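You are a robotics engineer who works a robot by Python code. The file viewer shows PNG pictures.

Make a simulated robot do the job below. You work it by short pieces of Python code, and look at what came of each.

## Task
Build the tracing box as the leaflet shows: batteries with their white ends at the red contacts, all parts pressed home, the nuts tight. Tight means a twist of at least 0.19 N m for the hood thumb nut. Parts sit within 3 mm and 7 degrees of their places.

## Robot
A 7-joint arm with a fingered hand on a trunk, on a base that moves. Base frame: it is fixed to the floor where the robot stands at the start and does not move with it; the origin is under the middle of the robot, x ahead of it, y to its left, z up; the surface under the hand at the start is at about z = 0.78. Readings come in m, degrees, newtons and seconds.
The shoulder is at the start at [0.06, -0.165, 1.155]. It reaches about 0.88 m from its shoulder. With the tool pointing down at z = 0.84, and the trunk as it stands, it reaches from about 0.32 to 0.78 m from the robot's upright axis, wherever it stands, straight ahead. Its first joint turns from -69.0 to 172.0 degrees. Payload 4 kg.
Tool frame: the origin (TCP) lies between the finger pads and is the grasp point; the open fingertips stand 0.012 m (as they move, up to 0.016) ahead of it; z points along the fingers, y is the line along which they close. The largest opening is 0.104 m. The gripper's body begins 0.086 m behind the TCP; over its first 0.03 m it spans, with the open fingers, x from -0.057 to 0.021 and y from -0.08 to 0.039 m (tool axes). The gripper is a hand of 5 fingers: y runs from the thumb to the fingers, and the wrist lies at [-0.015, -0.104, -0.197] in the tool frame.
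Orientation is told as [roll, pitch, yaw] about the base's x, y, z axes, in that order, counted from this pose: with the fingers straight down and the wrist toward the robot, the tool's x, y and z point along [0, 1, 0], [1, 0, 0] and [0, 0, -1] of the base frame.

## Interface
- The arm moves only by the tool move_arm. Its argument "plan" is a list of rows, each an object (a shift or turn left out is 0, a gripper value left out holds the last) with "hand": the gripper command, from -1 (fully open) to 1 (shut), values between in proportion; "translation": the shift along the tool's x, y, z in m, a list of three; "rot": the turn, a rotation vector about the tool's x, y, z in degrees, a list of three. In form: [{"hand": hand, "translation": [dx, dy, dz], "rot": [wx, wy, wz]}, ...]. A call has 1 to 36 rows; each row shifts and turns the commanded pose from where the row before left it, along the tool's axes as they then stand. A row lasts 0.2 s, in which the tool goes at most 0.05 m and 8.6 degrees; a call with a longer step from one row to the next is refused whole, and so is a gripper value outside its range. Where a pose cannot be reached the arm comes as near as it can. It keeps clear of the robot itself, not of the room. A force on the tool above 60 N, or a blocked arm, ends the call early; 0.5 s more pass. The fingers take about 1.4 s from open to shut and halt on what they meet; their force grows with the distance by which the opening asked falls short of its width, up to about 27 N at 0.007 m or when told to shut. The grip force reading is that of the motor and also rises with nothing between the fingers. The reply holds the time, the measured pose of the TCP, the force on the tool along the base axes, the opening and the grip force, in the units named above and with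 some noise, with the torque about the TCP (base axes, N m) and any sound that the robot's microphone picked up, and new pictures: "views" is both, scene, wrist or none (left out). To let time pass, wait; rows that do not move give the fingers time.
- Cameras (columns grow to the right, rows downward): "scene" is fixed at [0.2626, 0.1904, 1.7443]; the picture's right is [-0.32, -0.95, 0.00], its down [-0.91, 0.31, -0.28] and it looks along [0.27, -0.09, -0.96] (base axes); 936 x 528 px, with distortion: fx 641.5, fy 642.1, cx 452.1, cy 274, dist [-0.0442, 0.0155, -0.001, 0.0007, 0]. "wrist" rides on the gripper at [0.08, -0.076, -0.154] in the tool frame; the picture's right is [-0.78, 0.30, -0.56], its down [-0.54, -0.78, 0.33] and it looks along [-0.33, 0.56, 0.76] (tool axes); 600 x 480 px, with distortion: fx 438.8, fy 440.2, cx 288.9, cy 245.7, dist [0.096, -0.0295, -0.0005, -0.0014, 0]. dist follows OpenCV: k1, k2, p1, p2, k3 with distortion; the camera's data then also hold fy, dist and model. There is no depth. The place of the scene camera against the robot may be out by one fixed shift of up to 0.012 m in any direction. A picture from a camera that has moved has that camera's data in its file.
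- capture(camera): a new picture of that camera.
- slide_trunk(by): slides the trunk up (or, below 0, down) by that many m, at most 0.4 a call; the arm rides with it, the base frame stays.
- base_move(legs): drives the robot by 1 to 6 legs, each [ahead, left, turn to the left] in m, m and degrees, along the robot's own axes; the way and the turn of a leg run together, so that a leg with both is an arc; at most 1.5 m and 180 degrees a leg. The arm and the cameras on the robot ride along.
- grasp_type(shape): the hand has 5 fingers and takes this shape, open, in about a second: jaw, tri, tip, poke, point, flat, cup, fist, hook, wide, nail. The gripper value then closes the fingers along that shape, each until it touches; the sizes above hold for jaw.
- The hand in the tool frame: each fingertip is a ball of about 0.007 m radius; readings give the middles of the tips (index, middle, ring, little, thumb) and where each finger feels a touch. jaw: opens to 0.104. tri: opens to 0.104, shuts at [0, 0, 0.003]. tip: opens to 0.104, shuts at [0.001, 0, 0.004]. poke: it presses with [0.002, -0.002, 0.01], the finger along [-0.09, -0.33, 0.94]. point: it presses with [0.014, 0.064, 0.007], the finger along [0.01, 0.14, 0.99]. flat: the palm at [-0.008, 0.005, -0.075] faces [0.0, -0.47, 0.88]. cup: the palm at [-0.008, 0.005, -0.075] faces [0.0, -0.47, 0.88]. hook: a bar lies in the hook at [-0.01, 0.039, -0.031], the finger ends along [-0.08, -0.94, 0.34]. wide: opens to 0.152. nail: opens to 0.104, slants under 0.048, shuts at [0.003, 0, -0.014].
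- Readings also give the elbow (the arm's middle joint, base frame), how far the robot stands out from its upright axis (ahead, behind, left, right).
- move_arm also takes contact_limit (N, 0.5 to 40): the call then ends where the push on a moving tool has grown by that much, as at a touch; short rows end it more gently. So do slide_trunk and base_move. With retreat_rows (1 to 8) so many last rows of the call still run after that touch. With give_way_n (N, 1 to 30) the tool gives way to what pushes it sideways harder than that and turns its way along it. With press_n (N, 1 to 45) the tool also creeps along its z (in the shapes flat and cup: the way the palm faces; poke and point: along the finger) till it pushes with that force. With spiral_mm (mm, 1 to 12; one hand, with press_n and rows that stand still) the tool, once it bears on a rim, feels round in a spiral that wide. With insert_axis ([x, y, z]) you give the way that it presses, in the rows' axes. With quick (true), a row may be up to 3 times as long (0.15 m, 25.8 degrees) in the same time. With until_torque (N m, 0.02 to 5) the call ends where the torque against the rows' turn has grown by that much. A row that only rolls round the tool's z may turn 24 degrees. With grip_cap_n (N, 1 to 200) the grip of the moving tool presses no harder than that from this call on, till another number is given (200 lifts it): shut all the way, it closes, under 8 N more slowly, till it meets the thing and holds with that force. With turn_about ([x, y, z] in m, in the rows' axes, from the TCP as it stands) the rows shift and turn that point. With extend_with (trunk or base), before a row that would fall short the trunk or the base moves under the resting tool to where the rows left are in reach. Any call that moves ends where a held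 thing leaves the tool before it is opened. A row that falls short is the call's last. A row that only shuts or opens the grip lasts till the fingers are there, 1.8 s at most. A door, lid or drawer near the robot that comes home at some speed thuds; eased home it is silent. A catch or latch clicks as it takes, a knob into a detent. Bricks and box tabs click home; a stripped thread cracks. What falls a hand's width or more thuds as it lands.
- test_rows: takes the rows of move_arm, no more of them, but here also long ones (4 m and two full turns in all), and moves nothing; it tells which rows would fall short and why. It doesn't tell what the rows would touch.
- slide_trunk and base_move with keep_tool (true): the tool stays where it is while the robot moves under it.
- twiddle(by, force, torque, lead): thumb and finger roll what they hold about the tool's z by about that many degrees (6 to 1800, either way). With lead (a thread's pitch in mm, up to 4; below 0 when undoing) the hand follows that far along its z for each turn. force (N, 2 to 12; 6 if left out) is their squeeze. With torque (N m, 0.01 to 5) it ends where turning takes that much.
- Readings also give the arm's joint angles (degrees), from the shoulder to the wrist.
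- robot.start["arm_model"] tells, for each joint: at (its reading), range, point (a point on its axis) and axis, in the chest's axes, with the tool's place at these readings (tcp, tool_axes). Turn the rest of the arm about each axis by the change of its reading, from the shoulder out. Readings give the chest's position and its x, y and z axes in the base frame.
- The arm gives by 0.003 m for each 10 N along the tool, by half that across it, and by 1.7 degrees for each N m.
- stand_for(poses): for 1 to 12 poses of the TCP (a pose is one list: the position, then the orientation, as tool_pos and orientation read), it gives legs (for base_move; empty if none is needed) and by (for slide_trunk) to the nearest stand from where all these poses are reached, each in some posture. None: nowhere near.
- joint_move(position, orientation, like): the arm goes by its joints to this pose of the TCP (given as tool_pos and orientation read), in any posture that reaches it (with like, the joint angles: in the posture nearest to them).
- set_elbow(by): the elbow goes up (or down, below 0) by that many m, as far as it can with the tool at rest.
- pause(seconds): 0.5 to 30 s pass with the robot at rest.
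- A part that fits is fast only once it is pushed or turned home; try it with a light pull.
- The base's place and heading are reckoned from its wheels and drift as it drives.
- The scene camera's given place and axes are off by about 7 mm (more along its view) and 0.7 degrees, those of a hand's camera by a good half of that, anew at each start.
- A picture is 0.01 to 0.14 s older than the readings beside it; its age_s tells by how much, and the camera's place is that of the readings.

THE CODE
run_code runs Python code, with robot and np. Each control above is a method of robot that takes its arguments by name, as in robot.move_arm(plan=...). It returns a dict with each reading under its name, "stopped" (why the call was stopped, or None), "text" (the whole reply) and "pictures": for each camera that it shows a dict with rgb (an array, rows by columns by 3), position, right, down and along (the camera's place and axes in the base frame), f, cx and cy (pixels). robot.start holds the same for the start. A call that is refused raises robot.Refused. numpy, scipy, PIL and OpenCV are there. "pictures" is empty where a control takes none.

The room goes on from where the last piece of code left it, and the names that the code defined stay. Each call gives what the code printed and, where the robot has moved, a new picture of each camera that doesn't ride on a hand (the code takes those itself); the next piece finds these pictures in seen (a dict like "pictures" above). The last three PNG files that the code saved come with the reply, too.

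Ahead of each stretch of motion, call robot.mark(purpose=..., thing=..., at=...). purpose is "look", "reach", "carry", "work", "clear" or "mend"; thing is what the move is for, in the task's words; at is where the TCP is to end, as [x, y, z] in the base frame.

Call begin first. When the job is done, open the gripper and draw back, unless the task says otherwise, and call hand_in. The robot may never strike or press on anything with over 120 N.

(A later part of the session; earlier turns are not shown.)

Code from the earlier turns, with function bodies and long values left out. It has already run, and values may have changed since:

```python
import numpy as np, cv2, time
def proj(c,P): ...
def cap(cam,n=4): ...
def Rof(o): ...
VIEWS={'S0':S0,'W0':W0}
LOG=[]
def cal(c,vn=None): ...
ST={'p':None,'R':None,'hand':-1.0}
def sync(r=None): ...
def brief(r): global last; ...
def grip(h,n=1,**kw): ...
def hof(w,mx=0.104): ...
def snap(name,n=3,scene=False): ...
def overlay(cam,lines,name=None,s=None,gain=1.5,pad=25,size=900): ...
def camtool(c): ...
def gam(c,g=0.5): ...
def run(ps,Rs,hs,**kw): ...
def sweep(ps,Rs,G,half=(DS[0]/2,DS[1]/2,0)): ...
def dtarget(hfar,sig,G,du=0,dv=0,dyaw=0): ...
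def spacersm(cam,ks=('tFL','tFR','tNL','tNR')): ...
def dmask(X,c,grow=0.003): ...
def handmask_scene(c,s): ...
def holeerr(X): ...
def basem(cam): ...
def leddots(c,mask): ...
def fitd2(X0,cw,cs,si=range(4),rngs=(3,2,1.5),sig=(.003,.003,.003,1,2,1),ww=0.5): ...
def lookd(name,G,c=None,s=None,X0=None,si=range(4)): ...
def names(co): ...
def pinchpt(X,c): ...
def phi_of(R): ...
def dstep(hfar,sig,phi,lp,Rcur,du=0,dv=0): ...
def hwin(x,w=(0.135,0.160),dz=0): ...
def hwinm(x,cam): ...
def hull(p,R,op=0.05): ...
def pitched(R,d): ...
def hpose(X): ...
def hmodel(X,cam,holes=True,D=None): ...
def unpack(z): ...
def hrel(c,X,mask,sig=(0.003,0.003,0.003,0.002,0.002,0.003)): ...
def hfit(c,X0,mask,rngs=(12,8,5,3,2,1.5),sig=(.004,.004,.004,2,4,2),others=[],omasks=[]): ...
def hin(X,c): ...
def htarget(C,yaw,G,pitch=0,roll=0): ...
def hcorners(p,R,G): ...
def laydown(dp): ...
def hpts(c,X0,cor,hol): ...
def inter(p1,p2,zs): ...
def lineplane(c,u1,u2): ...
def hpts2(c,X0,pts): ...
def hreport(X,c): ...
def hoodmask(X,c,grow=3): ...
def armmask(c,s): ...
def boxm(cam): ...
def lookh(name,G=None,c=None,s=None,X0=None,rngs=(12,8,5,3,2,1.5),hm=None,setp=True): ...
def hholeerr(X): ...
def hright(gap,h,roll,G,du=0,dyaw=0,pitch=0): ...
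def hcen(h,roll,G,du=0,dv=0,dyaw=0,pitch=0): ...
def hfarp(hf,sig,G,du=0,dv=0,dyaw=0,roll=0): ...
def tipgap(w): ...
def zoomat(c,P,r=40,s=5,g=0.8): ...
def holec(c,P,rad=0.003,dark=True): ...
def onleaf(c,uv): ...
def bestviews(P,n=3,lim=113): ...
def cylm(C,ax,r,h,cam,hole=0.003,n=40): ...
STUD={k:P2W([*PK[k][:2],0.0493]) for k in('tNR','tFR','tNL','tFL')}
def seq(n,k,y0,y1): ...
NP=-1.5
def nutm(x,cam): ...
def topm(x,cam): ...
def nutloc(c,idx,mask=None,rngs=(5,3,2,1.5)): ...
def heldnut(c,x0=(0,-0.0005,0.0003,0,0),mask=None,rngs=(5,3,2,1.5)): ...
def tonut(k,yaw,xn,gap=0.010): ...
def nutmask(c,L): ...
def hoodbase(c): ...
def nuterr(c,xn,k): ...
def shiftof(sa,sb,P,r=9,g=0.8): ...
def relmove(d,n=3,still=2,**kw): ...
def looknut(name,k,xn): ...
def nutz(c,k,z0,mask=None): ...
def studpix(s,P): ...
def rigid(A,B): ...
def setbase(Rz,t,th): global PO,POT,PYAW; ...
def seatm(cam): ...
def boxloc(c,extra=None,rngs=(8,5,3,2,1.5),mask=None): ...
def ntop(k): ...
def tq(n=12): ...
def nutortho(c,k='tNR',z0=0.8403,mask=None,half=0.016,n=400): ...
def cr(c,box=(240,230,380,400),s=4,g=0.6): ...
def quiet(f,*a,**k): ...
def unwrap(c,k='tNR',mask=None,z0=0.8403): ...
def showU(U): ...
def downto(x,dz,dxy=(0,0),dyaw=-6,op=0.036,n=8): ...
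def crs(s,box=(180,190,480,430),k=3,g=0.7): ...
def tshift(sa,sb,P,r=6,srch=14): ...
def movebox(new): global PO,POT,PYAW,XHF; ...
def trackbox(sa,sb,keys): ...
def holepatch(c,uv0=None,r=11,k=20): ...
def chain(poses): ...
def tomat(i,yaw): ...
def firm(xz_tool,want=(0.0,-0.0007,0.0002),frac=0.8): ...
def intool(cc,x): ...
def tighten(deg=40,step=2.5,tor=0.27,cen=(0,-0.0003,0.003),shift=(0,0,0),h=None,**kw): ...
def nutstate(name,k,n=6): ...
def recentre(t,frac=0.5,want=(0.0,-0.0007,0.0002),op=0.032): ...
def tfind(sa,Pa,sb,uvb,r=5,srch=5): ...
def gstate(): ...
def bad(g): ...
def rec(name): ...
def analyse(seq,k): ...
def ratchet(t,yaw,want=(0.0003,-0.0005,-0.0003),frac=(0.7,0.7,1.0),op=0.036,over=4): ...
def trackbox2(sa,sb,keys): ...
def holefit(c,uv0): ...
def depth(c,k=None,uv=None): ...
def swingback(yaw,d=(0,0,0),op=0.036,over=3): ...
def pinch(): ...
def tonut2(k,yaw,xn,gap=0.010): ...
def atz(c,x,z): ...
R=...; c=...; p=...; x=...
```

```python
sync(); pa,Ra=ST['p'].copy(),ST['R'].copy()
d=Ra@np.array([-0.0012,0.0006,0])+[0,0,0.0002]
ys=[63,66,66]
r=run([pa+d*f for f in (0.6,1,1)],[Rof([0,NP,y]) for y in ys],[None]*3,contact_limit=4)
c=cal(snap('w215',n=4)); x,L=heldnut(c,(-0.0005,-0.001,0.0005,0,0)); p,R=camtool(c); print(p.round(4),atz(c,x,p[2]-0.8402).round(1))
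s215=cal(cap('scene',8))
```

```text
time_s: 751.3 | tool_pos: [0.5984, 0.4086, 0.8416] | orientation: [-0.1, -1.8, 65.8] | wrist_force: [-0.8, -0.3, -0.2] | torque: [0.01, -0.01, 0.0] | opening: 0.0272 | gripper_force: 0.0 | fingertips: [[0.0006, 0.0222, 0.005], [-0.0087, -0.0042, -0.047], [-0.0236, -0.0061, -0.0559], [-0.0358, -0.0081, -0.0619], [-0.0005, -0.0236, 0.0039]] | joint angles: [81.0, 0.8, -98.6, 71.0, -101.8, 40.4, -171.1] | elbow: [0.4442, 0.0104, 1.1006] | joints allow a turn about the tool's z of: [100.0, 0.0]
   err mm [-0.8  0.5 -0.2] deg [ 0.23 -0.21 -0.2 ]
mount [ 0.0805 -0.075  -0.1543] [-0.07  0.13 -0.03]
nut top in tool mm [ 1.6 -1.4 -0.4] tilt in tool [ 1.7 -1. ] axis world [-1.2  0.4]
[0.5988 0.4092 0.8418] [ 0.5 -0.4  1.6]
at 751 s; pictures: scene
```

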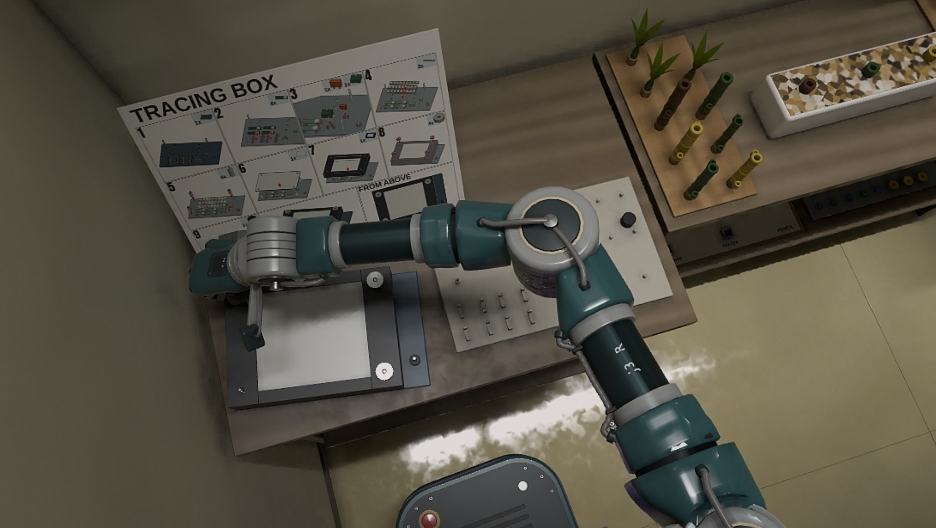

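```python
r=robot.twiddle(by=160,force=12)
brief(r); sync(r)
c=cal(snap('w216',n=6)); x,L=heldnut(c,(-0.0005,-0.001,0.0005,0,0)); p,R=camtool(c); print(p.round(4),atz(c,x,p[2]-0.8402).round(1))
print(depth(c,uv=proj(c,np.array([p+R@x[:3]]))[0]))
s216=cal(cap('scene',8)); print(trackbox2(s215,s216,['tNR','tFR','tNL']))
```

```text
time_s: 760.5 | tool_pos: [0.5993, 0.4087, 0.8409] | orientation: [-0.1, -2.0, 65.8] | wrist_force: [-0.2, 0.2, 0.6] | mean force: [-0.82, -0.6, 0.13] | torque: [0.0, -0.01, 0.02] | opening: 0.0268 | gripper_force: 0.1 | fingertips: [[0.0006, 0.0222, 0.005], [-0.0078, -0.001, -0.0524], [-0.0252, -0.0055, -0.059], [-0.0362, -0.0075, -0.0645], [0.0, -0.0221, 0.0036]] | joint angles: [80.9, 1.0, -98.5, 71.1, -101.6, 40.3, -171.4] | elbow: [0.4442, 0.0104, 1.1006] | fingers rolled: 88.0 | strokes: 3 | stopped: it turns too hard, or the strokes slip, at about 0.12 N m
mount [ 0.0788 -0.0767 -0.157 ] [-0.04 -0.16  0.03]
nut top in tool mm [ 1.5 -1.4 -0. ] tilt in tool [ 2.  -1.7] axis world [-1.5  0.7]
[0.5996 0.4071 0.8433] [-0.2  0.2  3.1]
[-2.32  0.75  2.44  5.8   6.97  0.71]
tNR [ 0. -0.  0.] 1.0
tFR [ 0. -0.  0.] 1.0
tNL [-0.2  0.1  0. ] 0.97
{'tNR': array([0.42205314, 0.23571683, 0.83837245]), 'tFR': array([0.55536937, 0.2072257 , 0.83837245]), 'tNL': array([0.46553551, 0.43746995, 0.83837245])}
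at 761 s; pictures: scene
```

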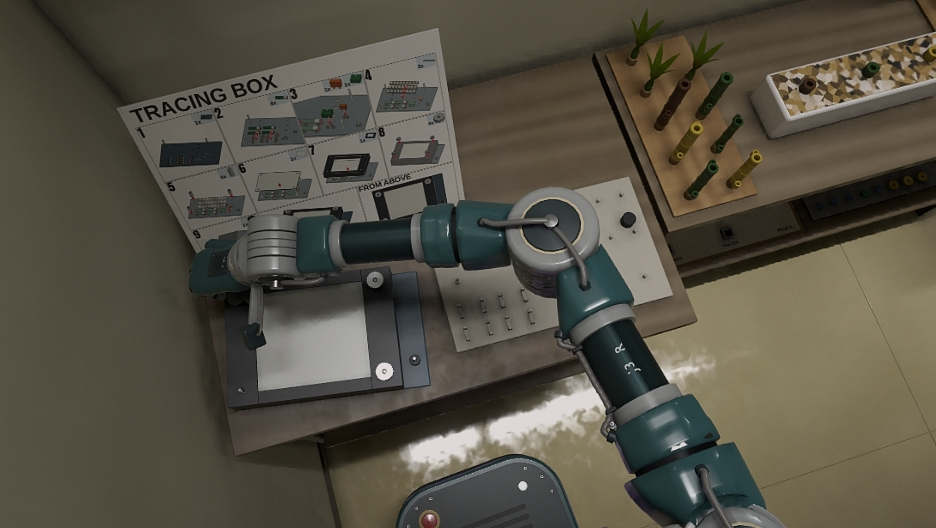

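```python
sync(); quiet(grip,hof(0.036),1)
print(gstate())
SEQ=[]
g=pinch(); print(g)
if g is not None:
    g=rec('w217')
    c=cal(SEQ[-1][1]); x,L=heldnut(c,(-0.0005,-0.001,0.0005,0,0)); print(atz(c,x,0.0015).round(1), last['tool_pos'], last['fingertips'])
```

```text
{'D': 50.8, 'xi': np.float64(-0.3), 'xt': np.float64(0.2), 'F': array([-0.5,  0.4, -0.5]), 'T': 0.0, 'G': 0.0, 'yaw': 65.8, 't': 761.3, 'stopped': None}
{'D': 32.7, 'xi': np.float64(0.6), 'xt': np.float64(-0.1), 'F': array([-0.7, -1.5, -0.4]), 'T': -0.04, 'G': 27.7, 'yaw': 65.8, 't': 763.8, 'stopped': None}
{'D': 32.7, 'xi': np.float64(0.6), 'xt': np.float64(-0.1), 'F': array([-0.7, -1.5, -0.4]), 'T': -0.04, 'G': 27.7, 'yaw': 65.8, 't': 763.8, 'stopped': None}
nut top in tool mm [ 1.3 -0.3  0.8] tilt in tool [ 1.7 -2.1] axis world [-2.   0.7]
[0.9 0.  1.5] [0.5995, 0.4083, 0.8406] [[0.0006, 0.0162, 0.0037], [-0.008, -0.002, -0.0593], [-0.026, -0.004, -0.0655], [-0.0369, -0.0057, -0.0698], [-0.0001, -0.0165, 0.0027]]
at 764 s; pictures: scene
```

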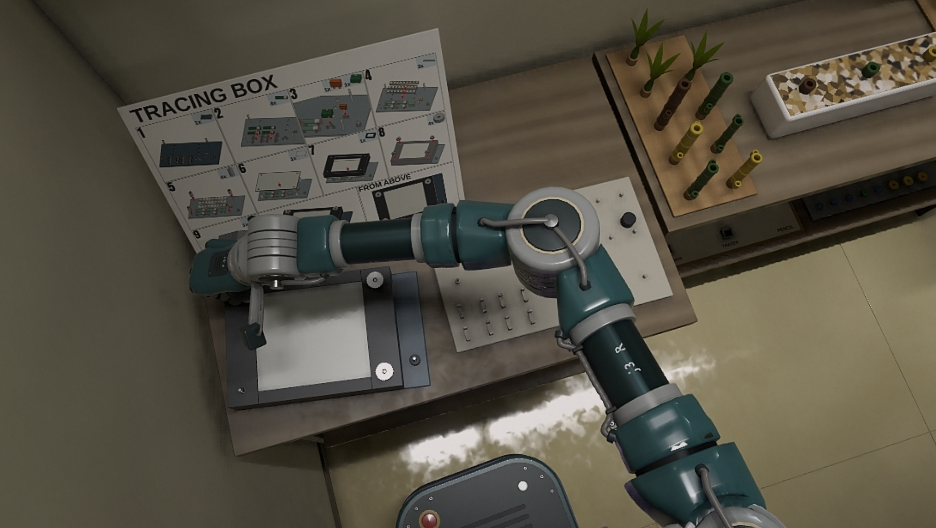

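```python
def piece(deg,name,tor):
    r=quiet(tighten,deg,step=3.5,tor=tor,cen=(0,0,0.003),shift=(0,0,-0.00006*deg))
    if r is None: print('not in reach'); return None
    g=rec(name)
    if bad(g):
        print('BAD')
        if g['D']>20: quiet(grip,hof(0.036),1); print(gstate())
        return None
    return g
g=piece(17.5,'w218',0.30)
if g and g['T']<0.2 and g['stopped'] is None: g=piece(7,'w219',0.27-g['T'])
if g and g['T']<0.22 and g['stopped'] is None: g=piece(7,'w220',0.27-g['T'])
analyse(SEQ,'tFL')
```

```text
{'D': 32.5, 'xi': np.float64(2.6), 'xt': np.float64(-1.9), 'F': array([-2.2, -0.6, -0. ]), 'T': 0.06, 'G': 26.8, 'yaw': 48.4, 't': 765.3, 'stopped': None}
{'D': 31.7, 'xi': np.float64(0.7), 'xt': np.float64(-5.6), 'F': array([-2.3,  1.4, -1. ]), 'T': 0.11, 'G': 26.9, 'yaw': 41.7, 't': 766.2, 'stopped': None}
{'D': 32.4, 'xi': np.float64(0.7), 'xt': np.float64(-1.0), 'F': array([-2.2,  0.8, -2.1]), 'T': 0.12, 'G': 27.1, 'yaw': 34.6, 't': 767.1, 'stopped': None}
yaw 65.8 T -0.04 nut in tool [-0.4  0.3  3.1] xi,xt 0.6 -0.1 F [-0.7 -1.5 -0.4]
yaw 48.4 T 0.06 nut in tool [ 1.8 -0.4  3.3] xi,xt 2.6 -1.9 F [-2.2 -0.6 -0. ]
yaw 41.7 T 0.11 nut in tool [-0.4  0.2  4.3] xi,xt 0.7 -5.6 F [-2.3  1.4 -1. ]
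yaw 34.6 T 0.12 nut in tool [0.6 0.6 4.8] xi,xt 0.7 -1.0 F [-2.2  0.8 -2.1]
phase 6.271104510771866 amp 0.008359670710696295 [0.59838456 0.4095396  0.83985692]
phase 5.321497212462061 amp 0.009736251488432076 [0.59853781 0.40964787 0.83948401]
phase 3.8460819072581347 amp 0.0060448273001251435 [0.59861125 0.4094755  0.83946795]
phase 8.876514066298231 amp 0.004647686982085997 [0.59868584 0.40944219 0.83908541]
at 767 s; pictures: scene, a.png, o.png, w.png
```

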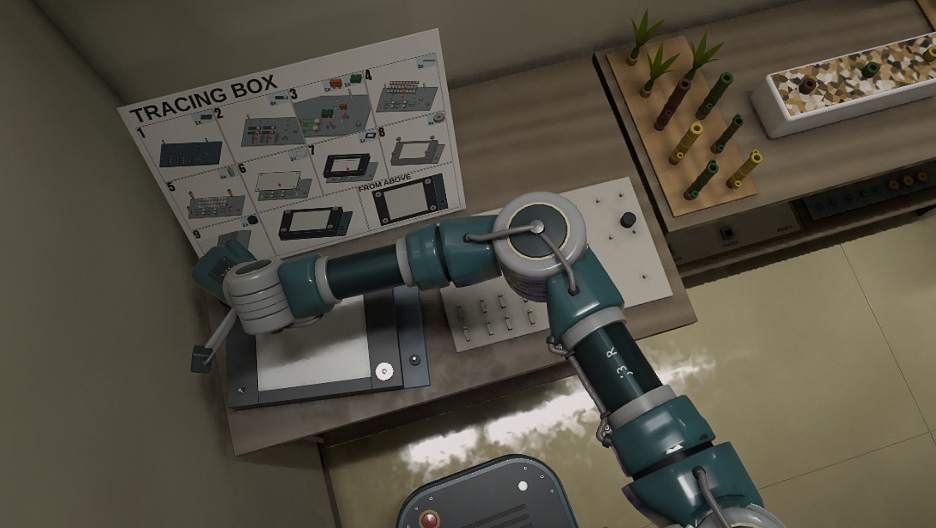

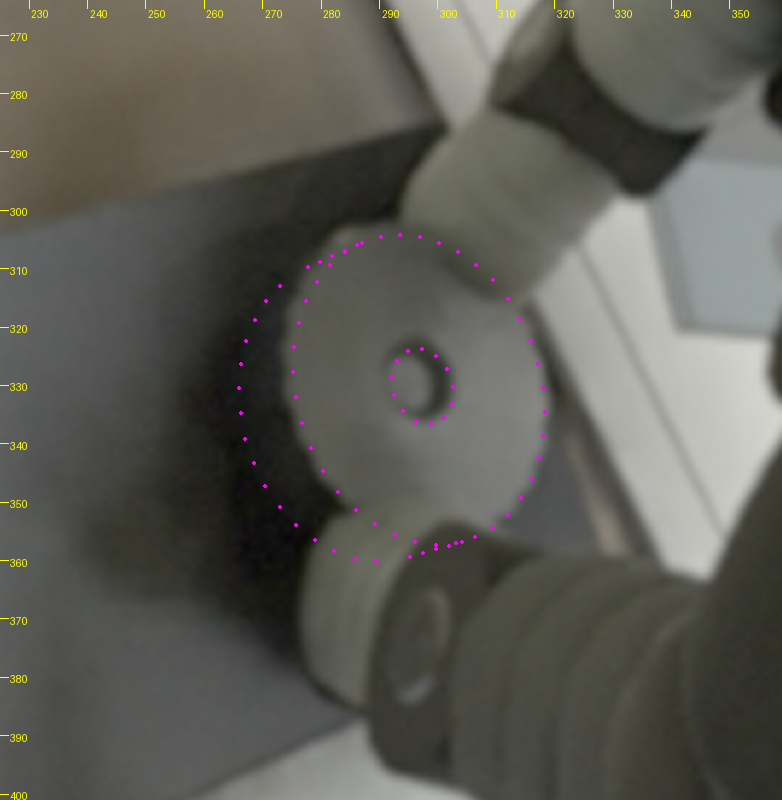

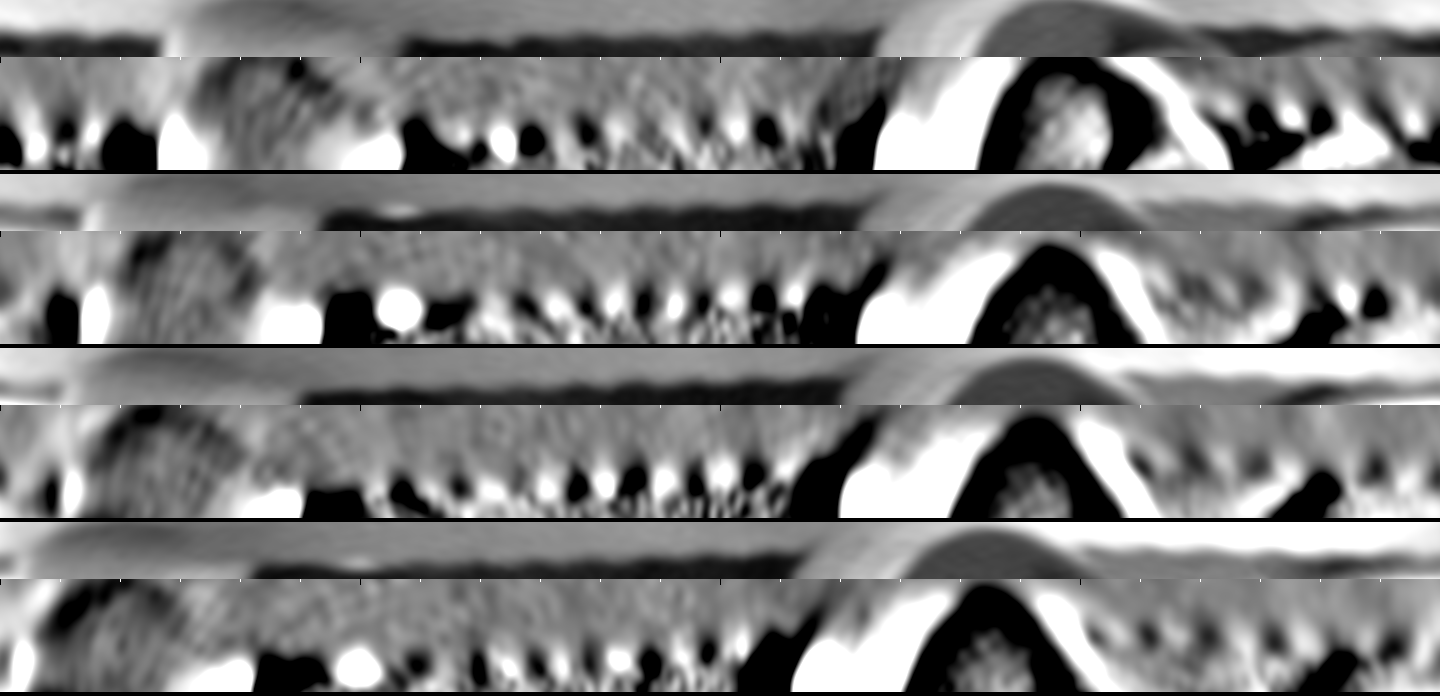

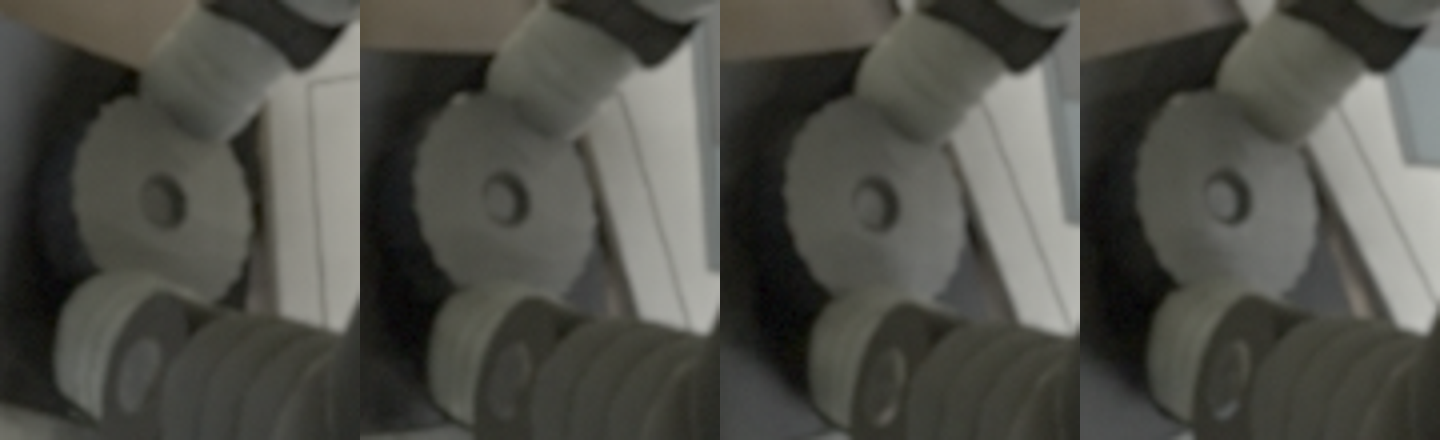

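```python
print(last['tool_pos'],last['fingertips'][0],last['fingertips'][4])
g=piece(7,'w221',0.15)
analyse(SEQ[-2:],'tFL'); print(last['tool_pos'])
```

```text
[0.6006, 0.4061, 0.8414] [0.0007, 0.015, 0.0036] [-0.001, -0.0174, 0.0031]
{'D': 30.3, 'xi': np.float64(0.2), 'xt': np.float64(1.1), 'F': array([-9.7, -2.1, -4.8]), 'T': 0.11, 'G': 27.0, 'yaw': 27.4, 't': 767.8, 'stopped': None}
BAD
{'D': 51.4, 'xi': np.float64(0.0), 'xt': np.float64(-0.8), 'F': array([-0.2,  0.3,  0.5]), 'T': -0.04, 'G': 0.1, 'yaw': 27.4, 't': 769.9, 'stopped': None}
yaw 34.6 T 0.12 nut in tool [0.6 0.6 4.8] xi,xt 0.7 -1.0 F [-2.2  0.8 -2.1]
yaw 27.4 T 0.11 nut in tool [5.4 0.9 4.2] xi,xt 0.2 1.1 F [-9.7 -2.1 -4.8]
phase 8.876508468243795 amp 0.0046476859622237125 [0.59868584 0.40944219 0.83908541]
phase 4.621574192513244 amp 0.004963480132439357 [0.59869719 0.40944368 0.83887496]
[0.6016, 0.403, 0.8409]
at 770 s; pictures: scene, a.png, o.png, w.png
```

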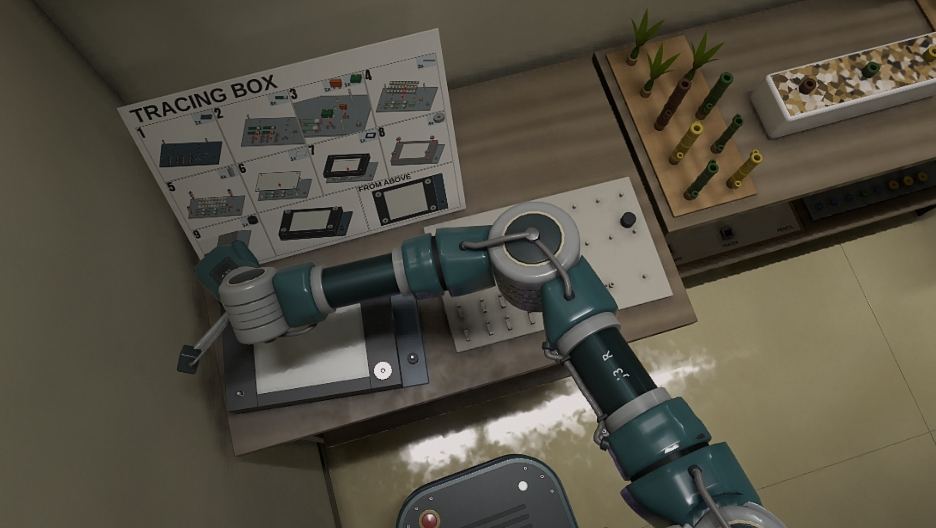

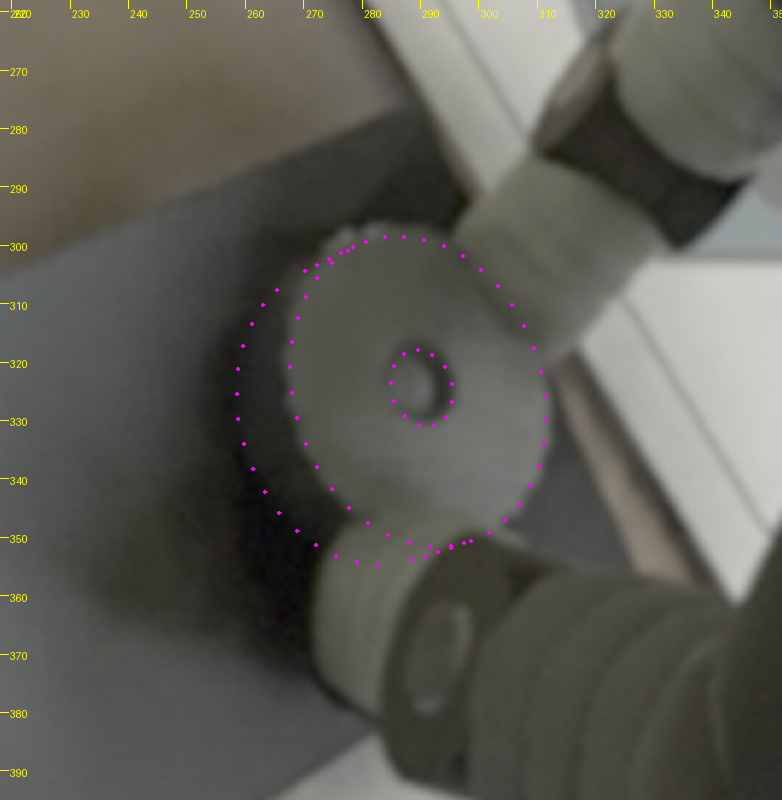

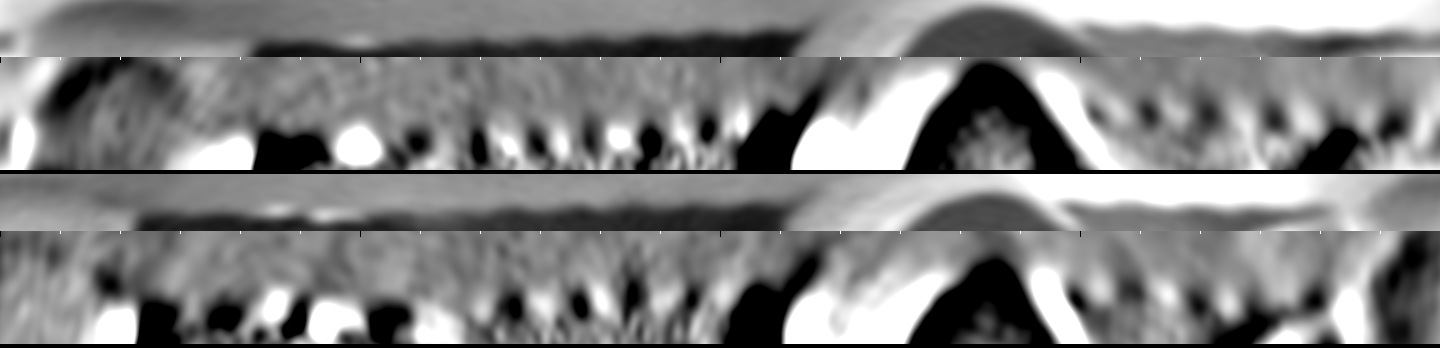

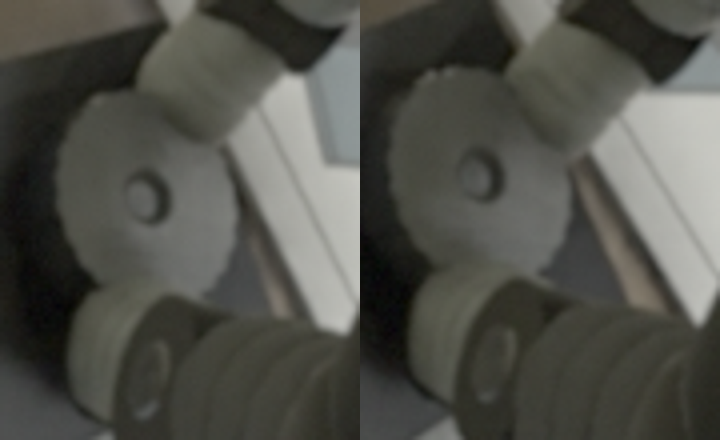

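```python
for r in LOG[-10:]:
    print(r.get('time_s'),r.get('tool_pos'),r.get('orientation'),r.get('wrist_force'),r.get('torque'),r.get('joint_angles'),r.get('elbow'))
print(LOG[-1].keys())
s221=cal(cap('scene',8)); new=trackbox2(s216,s221,['tNR','tNL'])
c=cal(snap('w222',n=6)); x,L=heldnut(c,(0.005,0.0005,0.0015,0,0)); p,R=camtool(c); print(p.round(4),atz(c,x,0.002).round(1))
overlay(gam(c,0.55),L,'a.png',gain=1.2,size=800,pad=40)
```

```text
751.3 [0.5984, 0.4086, 0.8416] [-0.1, -1.8, 65.8] [-0.8, -0.3, -0.2] [0.01, -0.01, 0.0] None [0.4442, 0.0104, 1.1006]
760.5 [0.5993, 0.4087, 0.8409] [-0.1, -2.0, 65.8] [-0.2, 0.2, 0.6] [0.0, -0.01, 0.02] None [0.4442, 0.0104, 1.1006]
761.3 [0.5994, 0.4087, 0.8409] [-0.1, -2.0, 65.8] [0.6, 0.2, 0.5] [-0.01, 0.02, 0.0] None [0.4442, 0.0104, 1.1006]
762.7 [0.5995, 0.4086, 0.8408] [0.0, -1.8, 65.9] [0.0, 0.5, 0.2] [0.0, -0.03, 0.02] None [0.4442, 0.0104, 1.1006]
763.8 [0.5995, 0.4083, 0.8406] [0.0, -1.8, 65.8] [0.0, -1.7, 0.4] [0.0, -0.01, -0.04] None [0.4442, 0.0104, 1.1006]
765.3 [0.6002, 0.4077, 0.8422] [-0.2, -1.8, 48.4] [1.2, -1.9, 0.0] [0.02, 0.0, 0.06] None [0.4471, 0.0175, 1.1082]
766.2 [0.5991, 0.4077, 0.8416] [0.0, -1.8, 41.7] [2.6, -0.8, 1.0] [0.02, -0.01, 0.11] None [0.4462, 0.0193, 1.1058]
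767.1 [0.6006, 0.4061, 0.8414] [-0.1, -1.6, 34.6] [1.9, -1.4, 2.1] [0.01, 0.03, 0.12] None [0.4443, 0.0272, 1.106]
767.8 [0.6016, 0.4031, 0.84] [-0.3, -1.7, 27.4] [2.5, -9.6, 4.8] [-0.04, 0.02, 0.11] None [0.4401, 0.0321, 1.0867]
769.9 [0.6016, 0.403, 0.8409] [-0.3, -1.7, 27.4] [0.4, 0.0, -0.5] [-0.03, -0.01, -0.04] None [0.4426, 0.0333, 1.0874]
dict_keys(['stopped', 'text', 'time_s', 'tool_pos', 'orientation', 'wrist_force', 'mean force', 'torque', 'opening', 'gripper_force', 'shape', 'fingertips', 'joint angles', 'elbow', "joints allow a turn about the tool's z of", 'trunk travel left (down, up)', 'robot x, y, heading', 'stands out', 'chest position', 'chest axes'])
tNR [1.8 1.6 0. ] 0.98
tNL [-3.9  3.   0. ] 0.93
mount [ 0.0805 -0.0745 -0.1543] [ 0.06 -0.09 -0.07]
nut top in tool mm [4.5 1.6 0.1] tilt in tool [ 0.7 -3.9] axis world [-2.8  3.2]
[0.6025 0.4042 0.8409] [3.5 2.5 2. ]
at 770 s; pictures: a.png
```

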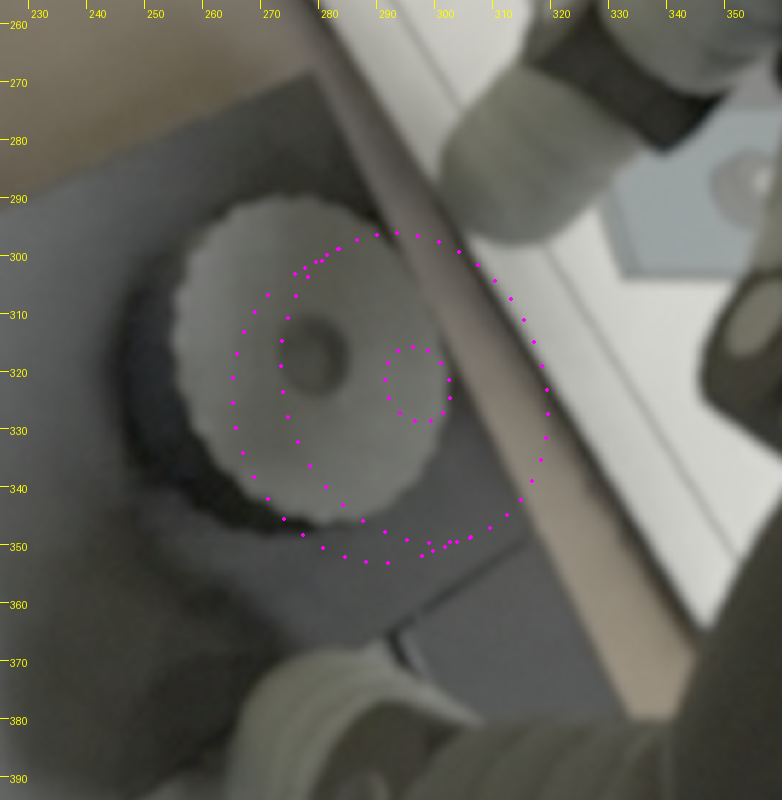

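```python
from collections import Counter
print(Counter([r.get('shape') for r in LOG]))
prev=None
for r in LOG:
    if r.get('shape')!=prev:
        print(r.get('time_s'),r.get('shape'),r.get('opening'),r.get('fingertips'))
    prev=r.get('shape')
print()
for r in LOG:
    if r.get('shape')=='tri': print(r['time_s'],r['tool_pos'],r['opening'],r['gripper_force'],r['torque'][2],(np.array(r['fingertips'])*1000).round(0).tolist())
```

```text
0.0032], [-0.0093, 0.0515, 0.004], [-0.0245, -0.0072, -0.0556], [-0.0359, -0.008, -0.0613], [0.0001, -0.0575, 0.0014]]
367.4 tip 0.0981 [[-0.0003, 0.0578, 0.0032], [-0.0089, -0.0027, -0.0445], [-0.025, -0.0068, -0.0553], [-0.0358, -0.0082, -0.0621], [-0.0008, -0.0579, 0.0014]]
488.7 tri 0.0984 [[0.0083, 0.0575, 0.0039], [-0.0091, 0.0525, 0.0049], [-0.0254, -0.0068, -0.0559], [-0.0354, -0.0073, -0.0625], [-0.0001, -0.0587, 0.003]]
512.4 tip 0.0965 [[0.002, 0.0564, 0.0033], [-0.0103, -0.0036, -0.0435], [-0.0246, -0.0073, -0.0561], [-0.0369, -0.0074, -0.0625], [-0.0009, -0.0592, 0.0026]]

282.8 [0.5741, 0.164, 0.8855] 0.0948 0.1 0.0 [[8.0, 57.0, 3.0], [-9.0, 52.0, 4.0], [-24.0, -7.0, -56.0], [-36.0, -8.0, -61.0], [0.0, -58.0, 1.0]]
288.3 [0.5808, -0.1349, 0.8458] 0.0181 0.0 0.03 [[9.0, 15.0, 4.0], [-9.0, 16.0, 4.0], [-25.0, -7.0, -55.0], [-36.0, -8.0, -61.0], [-0.0, -18.0, 3.0]]
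291.0 [0.6225, -0.1319, 0.8246] 0.0185 0.2 0.01 [[9.0, 15.0, 4.0], [-9.0, 17.0, 4.0], [-25.0, -7.0, -55.0], [-36.0, -8.0, -61.0], [-0.0, -18.0, 3.0]]
292.9 [0.6241, -0.1335, 0.8237] 0.0052 11.9 -0.02 [[8.0, 8.0, 4.0], [-9.0, 7.0, 3.0], [-25.0, -7.0, -58.0], [-36.0, -8.0, -62.0], [0.0, -10.0, 2.0]]
294.9 [0.6213, -0.133, 0.8495] 0.002 11.7 -0.03 [[8.0, 6.0, 3.0], [-8.0, 6.0, 3.0], [-25.0, -5.0, -64.0], [-37.0, -4.0, -71.0], [-1.0, -7.0, 2.0]]
295.5 [0.6213, -0.1329, 0.8494] 0.0011 27.1 0.0 [[9.0, 5.0, 3.0], [-9.0, 5.0, 2.0], [-25.0, -5.0, -64.0], [-37.0, -5.0, -69.0], [-1.0, -7.0, 2.0]]
297.4 [0.6037, -0.1311, 0.8973] 0.0003 26.7 -0.03 [[7.0, 5.0, 3.0], [-8.0, 6.0, 3.0], [-25.0, -5.0, -65.0], [-37.0, -5.0, -71.0], [-1.0, -7.0, 2.0]]
305.2 [0.5401, 0.2041, 0.8821] 0.0 27.4 -0.01 [[9.0, 6.0, 3.0], [-10.0, 6.0, 3.0], [-25.0, -5.0, -65.0], [-37.0, -5.0, -71.0], [-1.0, -7.0, 2.0]]
306.2 [0.5377, 0.2041, 0.8728] 0.0 27.0 -0.01 [[9.0, 6.0, 3.0], [-10.0, 6.0, 3.0], [-25.0, -5.0, -65.0], [-37.0, -5.0, -71.0], [-1.0, -7.0, 2.0]]
308.0 [0.5407, 0.208, 0.8664] 0.0 26.5 0.01 [[9.0, 6.0, 3.0], [-10.0, 6.0, 3.0], [-25.0, -5.0, -65.0], [-37.0, -5.0, -71.0], [-1.0, -7.0, 2.0]]
309.4 [0.5381, 0.2051, 0.8648] 0.0 27.5 0.01 [[9.0, 6.0, 3.0], [-10.0, 6.0, 3.0], [-25.0, -5.0, -65.0], [-37.0, -5.0, -71.0], [-1.0, -7.0, 2.0]]
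312.4 [0.5389, 0.2043, 0.8434] 0.0009 9.7 -0.02 [[9.0, 6.0, 4.0], [-10.0, 7.0, 4.0], [-25.0, -5.0, -65.0], [-37.0, -5.0, -71.0], [0.0, -6.0, 2.0]]
315.4 [0.5399, 0.2022, 0.8253] 0.0028 10.6 0.02 [[8.0, 6.0, 3.0], [-10.0, 7.0, 4.0], [-25.0, -5.0, -65.0], [-37.0, -5.0, -71.0], [0.0, -7.0, 2.0]]
317.0 [0.5397, 0.2021, 0.8253] 0.0138 0.0 0.0 [[9.0, 14.0, 5.0], [-9.0, 14.0, 4.0], [-24.0, -6.0, -58.0], [-37.0, -7.0, -64.0], [-0.0, -15.0, 3.0]]
319.0 [0.5331, 0.153, 0.8504] 0.0144 0.1 0.03 [[9.0, 14.0, 5.0], [-9.0, 16.0, 4.0], [-24.0, -7.0, -55.0], [-36.0, -8.0, -62.0], [-0.0, -15.0, 3.0]]
322.7 [0.6372, -0.1166, 0.8502] 0.0496 0.1 0.01 [[9.0, 31.0, 4.0], [-9.0, 32.0, 4.0], [-24.0, -7.0, -55.0], [-36.0, -8.0, -62.0], [0.0, -33.0, 3.0]]
324.4 [0.6426, -0.116, 0.8177] 0.0366 0.1 0.0 [[10.0, 26.0, 4.0], [-8.0, 25.0, 4.0], [-24.0, -7.0, -55.0], [-36.0, -8.0, -62.0], [0.0, -26.0, 3.0]]
325.9 [0.6427, -0.1156, 0.8177] 0.0147 27.2 0.02 [[8.0, 13.0, 3.0], [-9.0, 13.0, 4.0], [-25.0, -6.0, -56.0], [-36.0, -8.0, -63.0], [1.0, -15.0, 3.0]]
327.7 [0.6435, -0.1158, 0.8406] 0.0114 27.0 0.0 [[6.0, 13.0, 5.0], [-10.0, 14.0, 4.0], [-25.0, -5.0, -66.0], [-36.0, -4.0, -70.0], [-3.0, -14.0, 2.0]]
329.2 [0.6316, -0.1153, 0.8835] 0.0084 27.0 0.02 [[11.0, 10.0, 3.0], [-8.0, 11.0, 4.0], [-25.0, -5.0, -66.0], [-36.0, -4.0, -70.0], [2.0, -11.0, 2.0]]
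332.2 [0.6259, -0.113, 0.8325] 0.0069 26.5 -0.1 [[8.0, 10.0, 4.0], [-7.0, 11.0, 4.0], [-25.0, -5.0, -66.0], [-36.0, -4.0, -70.0], [4.0, -11.0, 2.0]]
333.5 [0.6258, -0.113, 0.8326] 0.0369 0.2 -0.01 [[9.0, 25.0, 5.0], [-8.0, 24.0, 4.0], [-25.0, -7.0, -56.0], [-36.0, -8.0, -62.0], [0.0, -26.0, 3.0]]
335.1 [0.6347, -0.111, 0.8138] 0.0371 0.0 0.02 [[9.0, 25.0, 5.0], [-8.0, 24.0, 4.0], [-25.0, -6.0, -56.0], [-36.0, -8.0, -62.0], [0.0, -26.0, 3.0]]
336.5 [0.6344, -0.1107, 0.8141] 0.0125 21.4 -0.04 [[7.0, 9.0, 2.0], [-9.0, 8.0, 1.0], [-25.0, -7.0, -60.0], [-36.0, -7.0, -67.0], [0.0, -6.0, 0.0]]
338.8 [0.6183, -0.1195, 0.8557] 0.0112 7.7 0.0 [[9.0, 12.0, 4.0], [-9.0, 10.0, 3.0], [-26.0, -4.0, -64.0], [-37.0, -6.0, -70.0], [-1.0, -9.0, 2.0]]
339.7 [0.6181, -0.1196, 0.8553] 0.0077 27.4 -0.01 [[6.0, 8.0, 0.0], [-9.0, 6.0, 2.0], [-25.0, -6.0, -65.0], [-37.0, -5.0, -70.0], [1.0, -7.0, 1.0]]
341.0 [0.6075, -0.1192, 0.8846] 0.0069 26.8 0.01 [[6.0, 8.0, 0.0], [-8.0, 6.0, 2.0], [-25.0, -6.0, -65.0], [-37.0, -5.0, -70.0], [2.0, -7.0, 0.0]]
344.1 [0.4576, -0.0624, 0.9087] 0.0065 27.1 0.02 [[8.0, 8.0, 2.0], [-9.0, 7.0, 1.0], [-25.0, -6.0, -65.0], [-37.0, -5.0, -70.0], [0.0, -6.0, 1.0]]
349.7 [0.4451, 0.3177, 0.8809] 0.0066 27.2 -0.02 [[10.0, 8.0, 2.0], [-10.0, 8.0, 4.0], [-25.0, -6.0, -65.0], [-37.0, -5.0, -70.0], [2.0, -6.0, 0.0]]
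352.1 [0.4424, 0.3142, 0.8587] 0.0054 26.5 0.05 [[9.0, 8.0, 2.0], [-12.0, 7.0, 2.0], [-25.0, -6.0, -65.0], [-37.0, -5.0, -70.0], [0.0, -6.0, 1.0]]
353.5 [0.4457, 0.3177, 0.8534] 0.0051 27.1 0.01 [[8.0, 8.0, 2.0], [-12.0, 8.0, 3.0], [-25.0, -6.0, -65.0], [-37.0, -5.0, -70.0], [-2.0, -6.0, 1.0]]
355.5 [0.4426, 0.3127, 0.8471] 0.0052 27.2 -0.02 [[9.0, 6.0, 3.0], [-15.0, 6.0, 2.0], [-25.0, -6.0, -65.0], [-37.0, -5.0, -70.0], [-2.0, -6.0, 1.0]]
357.8 [0.4439, 0.3187, 0.8411] 0.0051 26.9 0.02 [[6.0, 6.0, 2.0], [-15.0, 6.0, 2.0], [-25.0, -6.0, -65.0], [-37.0, -5.0, -70.0], [-3.0, -8.0, 1.0]]
360.2 [0.445, 0.3189, 0.837] 0.0051 27.1 0.01 [[6.0, 6.0, 2.0], [-14.0, 5.0, 2.0], [-25.0, -6.0, -65.0], [-37.0, -5.0, -70.0], [-2.0, -8.0, 2.0]]
362.0 [0.4429, 0.318, 0.8379] 0.0042 26.8 0.01 [[6.0, 6.0, 2.0], [-12.0, 6.0, 2.0], [-25.0, -6.0, -65.0], [-37.0, -5.0, -70.0], [-2.0, -8.0, 2.0]]
365.2 [0.4447, 0.3185, 0.8485] 0.042 0.1 0.01 [[8.0, 30.0, 3.0], [-7.0, 27.0, 4.0], [-25.0, -7.0, -55.0], [-36.0, -8.0, -62.0], [0.0, -29.0, 3.0]]
366.5 [0.4481, 0.3065, 0.882] 0.0399 0.1 0.01 [[9.0, 27.0, 5.0], [-7.0, 27.0, 4.0], [-25.0, -7.0, -55.0], [-36.0, -8.0, -62.0], [0.0, -29.0, 3.0]]
488.7 [0.4549, 0.2091, 0.8534] 0.0984 0.0 -0.02 [[8.0, 58.0, 4.0], [-9.0, 52.0, 5.0], [-25.0, -7.0, -56.0], [-35.0, -7.0, -62.0], [-0.0, -59.0, 3.0]]
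490.9 [0.4536, 0.2104, 0.8441] 0.0391 0.0 -0.02 [[9.0, 26.0, 4.0], [-9.0, 26.0, 4.0], [-25.0, -7.0, -55.0], [-37.0, -9.0, -62.0], [0.0, -26.0, 3.0]]
492.5 [0.4535, 0.2108, 0.844] 0.0185 18.6 0.0 [[9.0, 14.0, 3.0], [-9.0, 16.0, 4.0], [-25.0, -6.0, -58.0], [-36.0, -8.0, -64.0], [0.0, -16.0, 3.0]]
496.1 [0.4529, 0.2067, 0.8421] 0.0137 26.9 0.14 [[11.0, 16.0, 4.0], [-10.0, 12.0, 2.0], [-25.0, -4.0, -66.0], [-37.0, -6.0, -70.0], [-0.0, -15.0, 2.0]]
498.1 [0.453, 0.208, 0.8434] 0.0146 26.9 0.08 [[5.0, 16.0, 4.0], [-10.0, 12.0, 2.0], [-25.0, -4.0, -66.0], [-37.0, -6.0, -70.0], [-2.0, -16.0, 2.0]]
500.6 [0.4514, 0.207, 0.8427] 0.036 0.1 -0.01 [[9.0, 25.0, 4.0], [-9.0, 24.0, 4.0], [-25.0, -6.0, -57.0], [-36.0, -8.0, -63.0], [0.0, -26.0, 3.0]]
501.3 [0.4536, 0.2161, 0.8411] 0.0362 0.0 -0.01 [[9.0, 25.0, 4.0], [-9.0, 24.0, 4.0], [-26.0, -7.0, -55.0], [-37.0, -8.0, -61.0], [0.0, -26.0, 3.0]]
502.0 [0.453, 0.2092, 0.8401] 0.0362 0.1 0.0 [[9.0, 25.0, 4.0], [-9.0, 24.0, 4.0], [-26.0, -7.0, -55.0], [-37.0, -8.0, -61.0], [0.0, -26.0, 3.0]]
503.9 [0.4542, 0.2113, 0.8394] 0.0166 27.2 0.0 [[8.0, 16.0, 4.0], [-12.0, 14.0, 3.0], [-25.0, -7.0, -64.0], [-36.0, -7.0, -68.0], [-0.0, -16.0, 2.0]]
505.2 [0.4543, 0.2117, 0.8392] 0.0154 26.9 0.1 [[11.0, 12.0, 4.0], [-10.0, 14.0, 3.0], [-26.0, -4.0, -66.0], [-37.0, -6.0, -71.0], [-3.0, -16.0, 1.0]]
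507.4 [0.4538, 0.2115, 0.8396] 0.0141 27.0 0.07 [[14.0, 7.0, 3.0], [-7.0, 16.0, 4.0], [-26.0, -4.0, -66.0], [-37.0, -6.0, -71.0], [2.0, -16.0, 2.0]]
509.1 [0.4538, 0.2115, 0.8407] 0.0402 0.1 -0.02 [[9.0, 27.0, 4.0], [-8.0, 28.0, 4.0], [-25.0, -7.0, -56.0], [-37.0, -8.0, -62.0], [1.0, -28.0, 3.0]]
511.5 [0.4536, 0.2099, 0.8524] 0.0402 0.0 -0.02 [[9.0, 27.0, 4.0], [-8.0, 28.0, 4.0], [-25.0, -7.0, -56.0], [-37.0, -7.0, -62.0], [1.0, -28.0, 3.0]]
at 770 s; pictures: none, as the robot has not moved
```

```python
for r in LOG:
    if r['time_s']>512 and r.get('shape')=='tip' and r['gripper_force']>15 or (r['time_s']>512 and 'fingers rolled' in r):
        f=np.array(r['fingertips'])*1000; R=Rof(r['orientation']); F=R.T@np.array(r['wrist_force'])
        print(r['time_s'],r['tool_pos'],r['orientation'][2],'T',r['torque'][2],'F',F.round(1),'D %.1f'%np.hypot(*(f[0,:2]-f[4,:2])),'xi %.1f xt %.1f'%(f[0,0],f[4,0]),'yi %.1f yt %.1f'%(f[0,1],f[4,1]),r.get('fingers rolled',''),(r['stopped'] or '')[:40])
```

```text
518.3 [0.454, 0.21, 0.8411] 5.9 T 0.01 F [0.5 0.6 0.9] D 32.3 xi 0.1 xt -1.1 yi 16.0 yt -16.3  
519.6 [0.4553, 0.21, 0.8425] -25.9 T 0.2 F [3.2 2.1 0. ] D 32.3 xi 0.1 xt -4.7 yi 16.0 yt -15.9  
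520.6 [0.4547, 0.2098, 0.8408] -44.0 T 0.19 F [1.7 2.6 0.3] D 32.2 xi 0.1 xt -1.9 yi 16.0 yt -16.1  
522.2 [0.4472, 0.2095, 0.8433] -66.2 T -0.05 F [-3.4 -0.3 -0.9] D 7.3 xi 2.7 xt -1.9 yi 1.4 yt -4.3  stopped in row 2: the held thing left th
529.2 [0.4662, 0.211, 0.8413] 14.2 T -0.04 F [-0.9 -1.8 -0.4] D 33.0 xi 0.8 xt 0.1 yi 16.4 yt -16.6  
530.8 [0.468, 0.213, 0.8409] -9.3 T 0.18 F [ 4.5 -1.4  0.5] D 31.4 xi 1.9 xt -3.1 yi 15.0 yt -16.0  
532.0 [0.4736, 0.2137, 0.8435] -14.6 T -0.01 F [ 4.4  8.6 -3.5] D 9.0 xi 2.7 xt 11.7 yi 6.4 yt 6.6  stopped in row 3: the torque grew by the
579.3 [0.6013, 0.2003, 0.8435] 34.9 T -0.01 F [-0.3  0.2  0.2] D 46.2 xi 9.3 xt -9.3 yi 19.6 yt -22.7 561.0 
606.0 [0.6018, 0.2003, 0.8414] 34.9 T 0.01 F [ 0.5 -0.2 -0.1] D 43.3 xi 1.3 xt -1.2 yi 20.2 yt -23.0 474.0 the twist at the wrist rose to the torqu
608.0 [0.5969, 0.2023, 0.8409] 35.1 T 0.08 F [ 5.3 -1.6 -0.1] D 32.0 xi 2.9 xt -3.6 yi 14.9 yt -16.4  
609.1 [0.5973, 0.2013, 0.8412] 23.3 T 0.11 F [ 5.5 -0.2 -0.5] D 31.0 xi 1.0 xt 1.0 yi 15.2 yt -15.8  
616.5 [0.601, 0.1998, 0.8402] 1.1 T 0.02 F [3.1 3.5 0.2] D 25.2 xi 1.7 xt -8.6 yi 10.2 yt -12.8  
626.4 [0.5626, 0.2059, 0.842] 40.0 T 0.0 F [ 0.4  0.8 -0.6] D 32.1 xi 0.1 xt 0.7 yi 16.1 yt -16.0  
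627.4 [0.561, 0.2068, 0.8417] 30.3 T 0.05 F [ 0.  -1.8 -1.3] D 32.3 xi 0.1 xt -2.7 yi 16.1 yt -16.1  
628.2 [0.5618, 0.2061, 0.8423] 22.2 T 0.09 F [-0.1 -0.3 -0.6] D 32.6 xi 0.1 xt -0.1 yi 16.1 yt -16.5  
629.1 [0.5619, 0.2061, 0.8423] 14.2 T 0.14 F [1.6 1.4 0.7] D 32.0 xi 1.1 xt -0.1 yi 15.5 yt -16.5  
630.0 [0.5618, 0.2058, 0.8421] 6.4 T 0.16 F [1.5 0.3 0.3] D 32.0 xi 1.2 xt -0.1 yi 16.4 yt -15.6  
631.1 [0.5618, 0.2056, 0.8419] -1.8 T 0.1 F [-0.2 -0.8 -2. ] D 32.4 xi 1.2 xt 0.0 yi 16.4 yt -16.0  
637.2 [0.5624, 0.2056, 0.8391] 35.8 T 0.04 F [ 1.4  2.2 -0.2] D 26.2 xi 2.2 xt -3.0 yi 12.8 yt -12.9  
642.0 [0.5678, 0.1978, 0.8397] -0.4 T -0.03 F [-7.1  6.3 -0.2] D 8.3 xi 2.3 xt -4.2 yi 0.6 yt 5.8  
651.6 [0.5554, 0.2086, 0.8417] 37.9 T 0.03 F [-0.3  1.8 -0.1] D 31.5 xi 0.2 xt 1.4 yi 15.7 yt -15.8  
654.0 [0.5554, 0.209, 0.8421] 13.9 T 0.12 F [5.1 3.3 0.4] D 31.6 xi 0.2 xt -0.7 yi 15.7 yt -15.9  
655.8 [0.5556, 0.2069, 0.8431] -7.2 T 0.12 F [ 5.3  1.8 -0.5] D 31.5 xi 0.2 xt 1.1 yi 15.7 yt -15.8  
656.8 [0.5556, 0.2067, 0.8432] -7.4 T 0.1 F [4.1 0.9 0.6] D 32.3 xi 0.2 xt 2.3 yi 15.7 yt -16.5  
663.6 [0.5554, 0.2061, 0.8431] 38.2 T -0.04 F [-0.4  1.8 -0.2] D 33.9 xi 0.2 xt 0.0 yi 17.7 yt -16.2  
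664.4 [0.5542, 0.208, 0.8423] 31.0 T 0.06 F [ 2.7  0.4 -0.5] D 33.5 xi 0.2 xt -2.2 yi 17.7 yt -15.7  
665.2 [0.554, 0.2085, 0.8422] 24.5 T 0.16 F [ 3.2  1.9 -1. ] D 32.9 xi 0.5 xt -2.9 yi 16.9 yt -15.8  
665.8 [0.5546, 0.208, 0.8422] 17.6 T 0.17 F [3.  0.9 0.3] D 33.2 xi 0.5 xt -1.9 yi 16.9 yt -16.2  
666.5 [0.5556, 0.2071, 0.8422] 10.5 T 0.2 F [ 3.1  2.2 -0. ] D 33.5 xi 0.5 xt -0.3 yi 16.9 yt -16.6  
667.4 [0.5555, 0.2072, 0.8423] 3.5 T 0.21 F [3.5 3.  0.4] D 33.5 xi 0.5 xt -0.3 yi 16.9 yt -16.6  
674.4 [0.5549, 0.2055, 0.8409] 37.4 T -0.06 F [-1.3  0.6  0.6] D 32.6 xi -0.3 xt 0.9 yi 18.1 yt -14.5  
675.8 [0.5538, 0.2078, 0.8419] 20.0 T 0.13 F [ 3.  -1.2 -1.9] D 32.9 xi 0.5 xt -3.8 yi 17.3 yt -15.3  
676.6 [0.5551, 0.2069, 0.8415] 13.3 T 0.22 F [ 4.1 -0.1 -2.6] D 31.9 xi 1.3 xt -5.3 yi 16.5 yt -14.7  
677.4 [0.5545, 0.2067, 0.8424] 6.3 T 0.25 F [ 1.7  0.5 -1.4] D 31.6 xi 1.3 xt -2.9 yi 16.5 yt -14.8  
729.0 [0.5973, 0.4099, 0.8426] 60.0 T 0.01 F [ 0.1 -0.6  0.5] D 41.2 xi 7.5 xt -9.1 yi 17.9 yt -19.8 722.0 
749.8 [0.5965, 0.4105, 0.8418] 60.0 T 0.02 F [-0.6  0.8  0.4] D 43.3 xi 0.1 xt 1.2 yi 21.5 yt -21.8 365.0 the twist at the wrist rose to the torqu
760.5 [0.5993, 0.4087, 0.8409] 65.8 T 0.02 F [ 0.3  0.1 -0.6] D 44.3 xi 0.6 xt 0.0 yi 22.2 yt -22.1 88.0 it turns too hard, or the strokes slip, 
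763.8 [0.5995, 0.4083, 0.8406] 65.8 T -0.04 F [-0.7 -1.5 -0.4] D 32.7 xi 0.6 xt -0.1 yi 16.2 yt -16.5  
765.3 [0.6002, 0.4077, 0.8422] 48.4 T 0.06 F [-2.2 -0.6 -0. ] D 32.5 xi 2.6 xt -1.9 yi 14.7 yt -17.5  
766.2 [0.5991, 0.4077, 0.8416] 41.7 T 0.11 F [-2.3  1.4 -1. ] D 31.7 xi 0.7 xt -5.6 yi 15.0 yt -16.1  
767.1 [0.6006, 0.4061, 0.8414] 34.6 T 0.12 F [-2.2  0.8 -2.1] D 32.4 xi 0.7 xt -1.0 yi 15.0 yt -17.4  
767.8 [0.6016, 0.4031, 0.84] 27.4 T 0.11 F [-9.7 -2.1 -4.8] D 30.3 xi 0.2 xt 1.1 yi 14.1 yt -16.2
at 770 s; pictures: none, as the robot has not moved
```

```python
c=cal(VIEWS['w222']); x,L=heldnut(c,(0.0115,0.001,0.0015,0,0)); p,R=camtool(c); t=atz(c,x,0.001); print(p.round(4),t.round(1),(p+R@t/1000).round(4))
overlay(gam(c,0.55),L,'a.png',gain=1.2,size=600,pad=40)
STUD0={k:v.copy() for k,v in STUD.items()}
movebox(new); print(STUD)
```

```text
nut top in tool mm [14.3 -1.3 -0.6] tilt in tool [-0.8 -1. ] axis world [-2.8 -0.1]
[0.6025 0.4042 0.8409] [13.5 -0.5  1. ] [0.5959 0.416  0.8398]
box turned 1.64 centre mm [-0.7  4.2  0. ] res [[0.0, 0.1], [-0.0, -0.1]]
{'tNR': array([0.42390104, 0.23743846, 0.83837245]), 'tFR': array([0.55797938, 0.21278163, 0.83837245]), 'tNL': array([0.46181085, 0.44030366, 0.83837245]), 'tFL': array([0.59545393, 0.41573434, 0.83837245])}
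at 770 s; pictures: a.png
```

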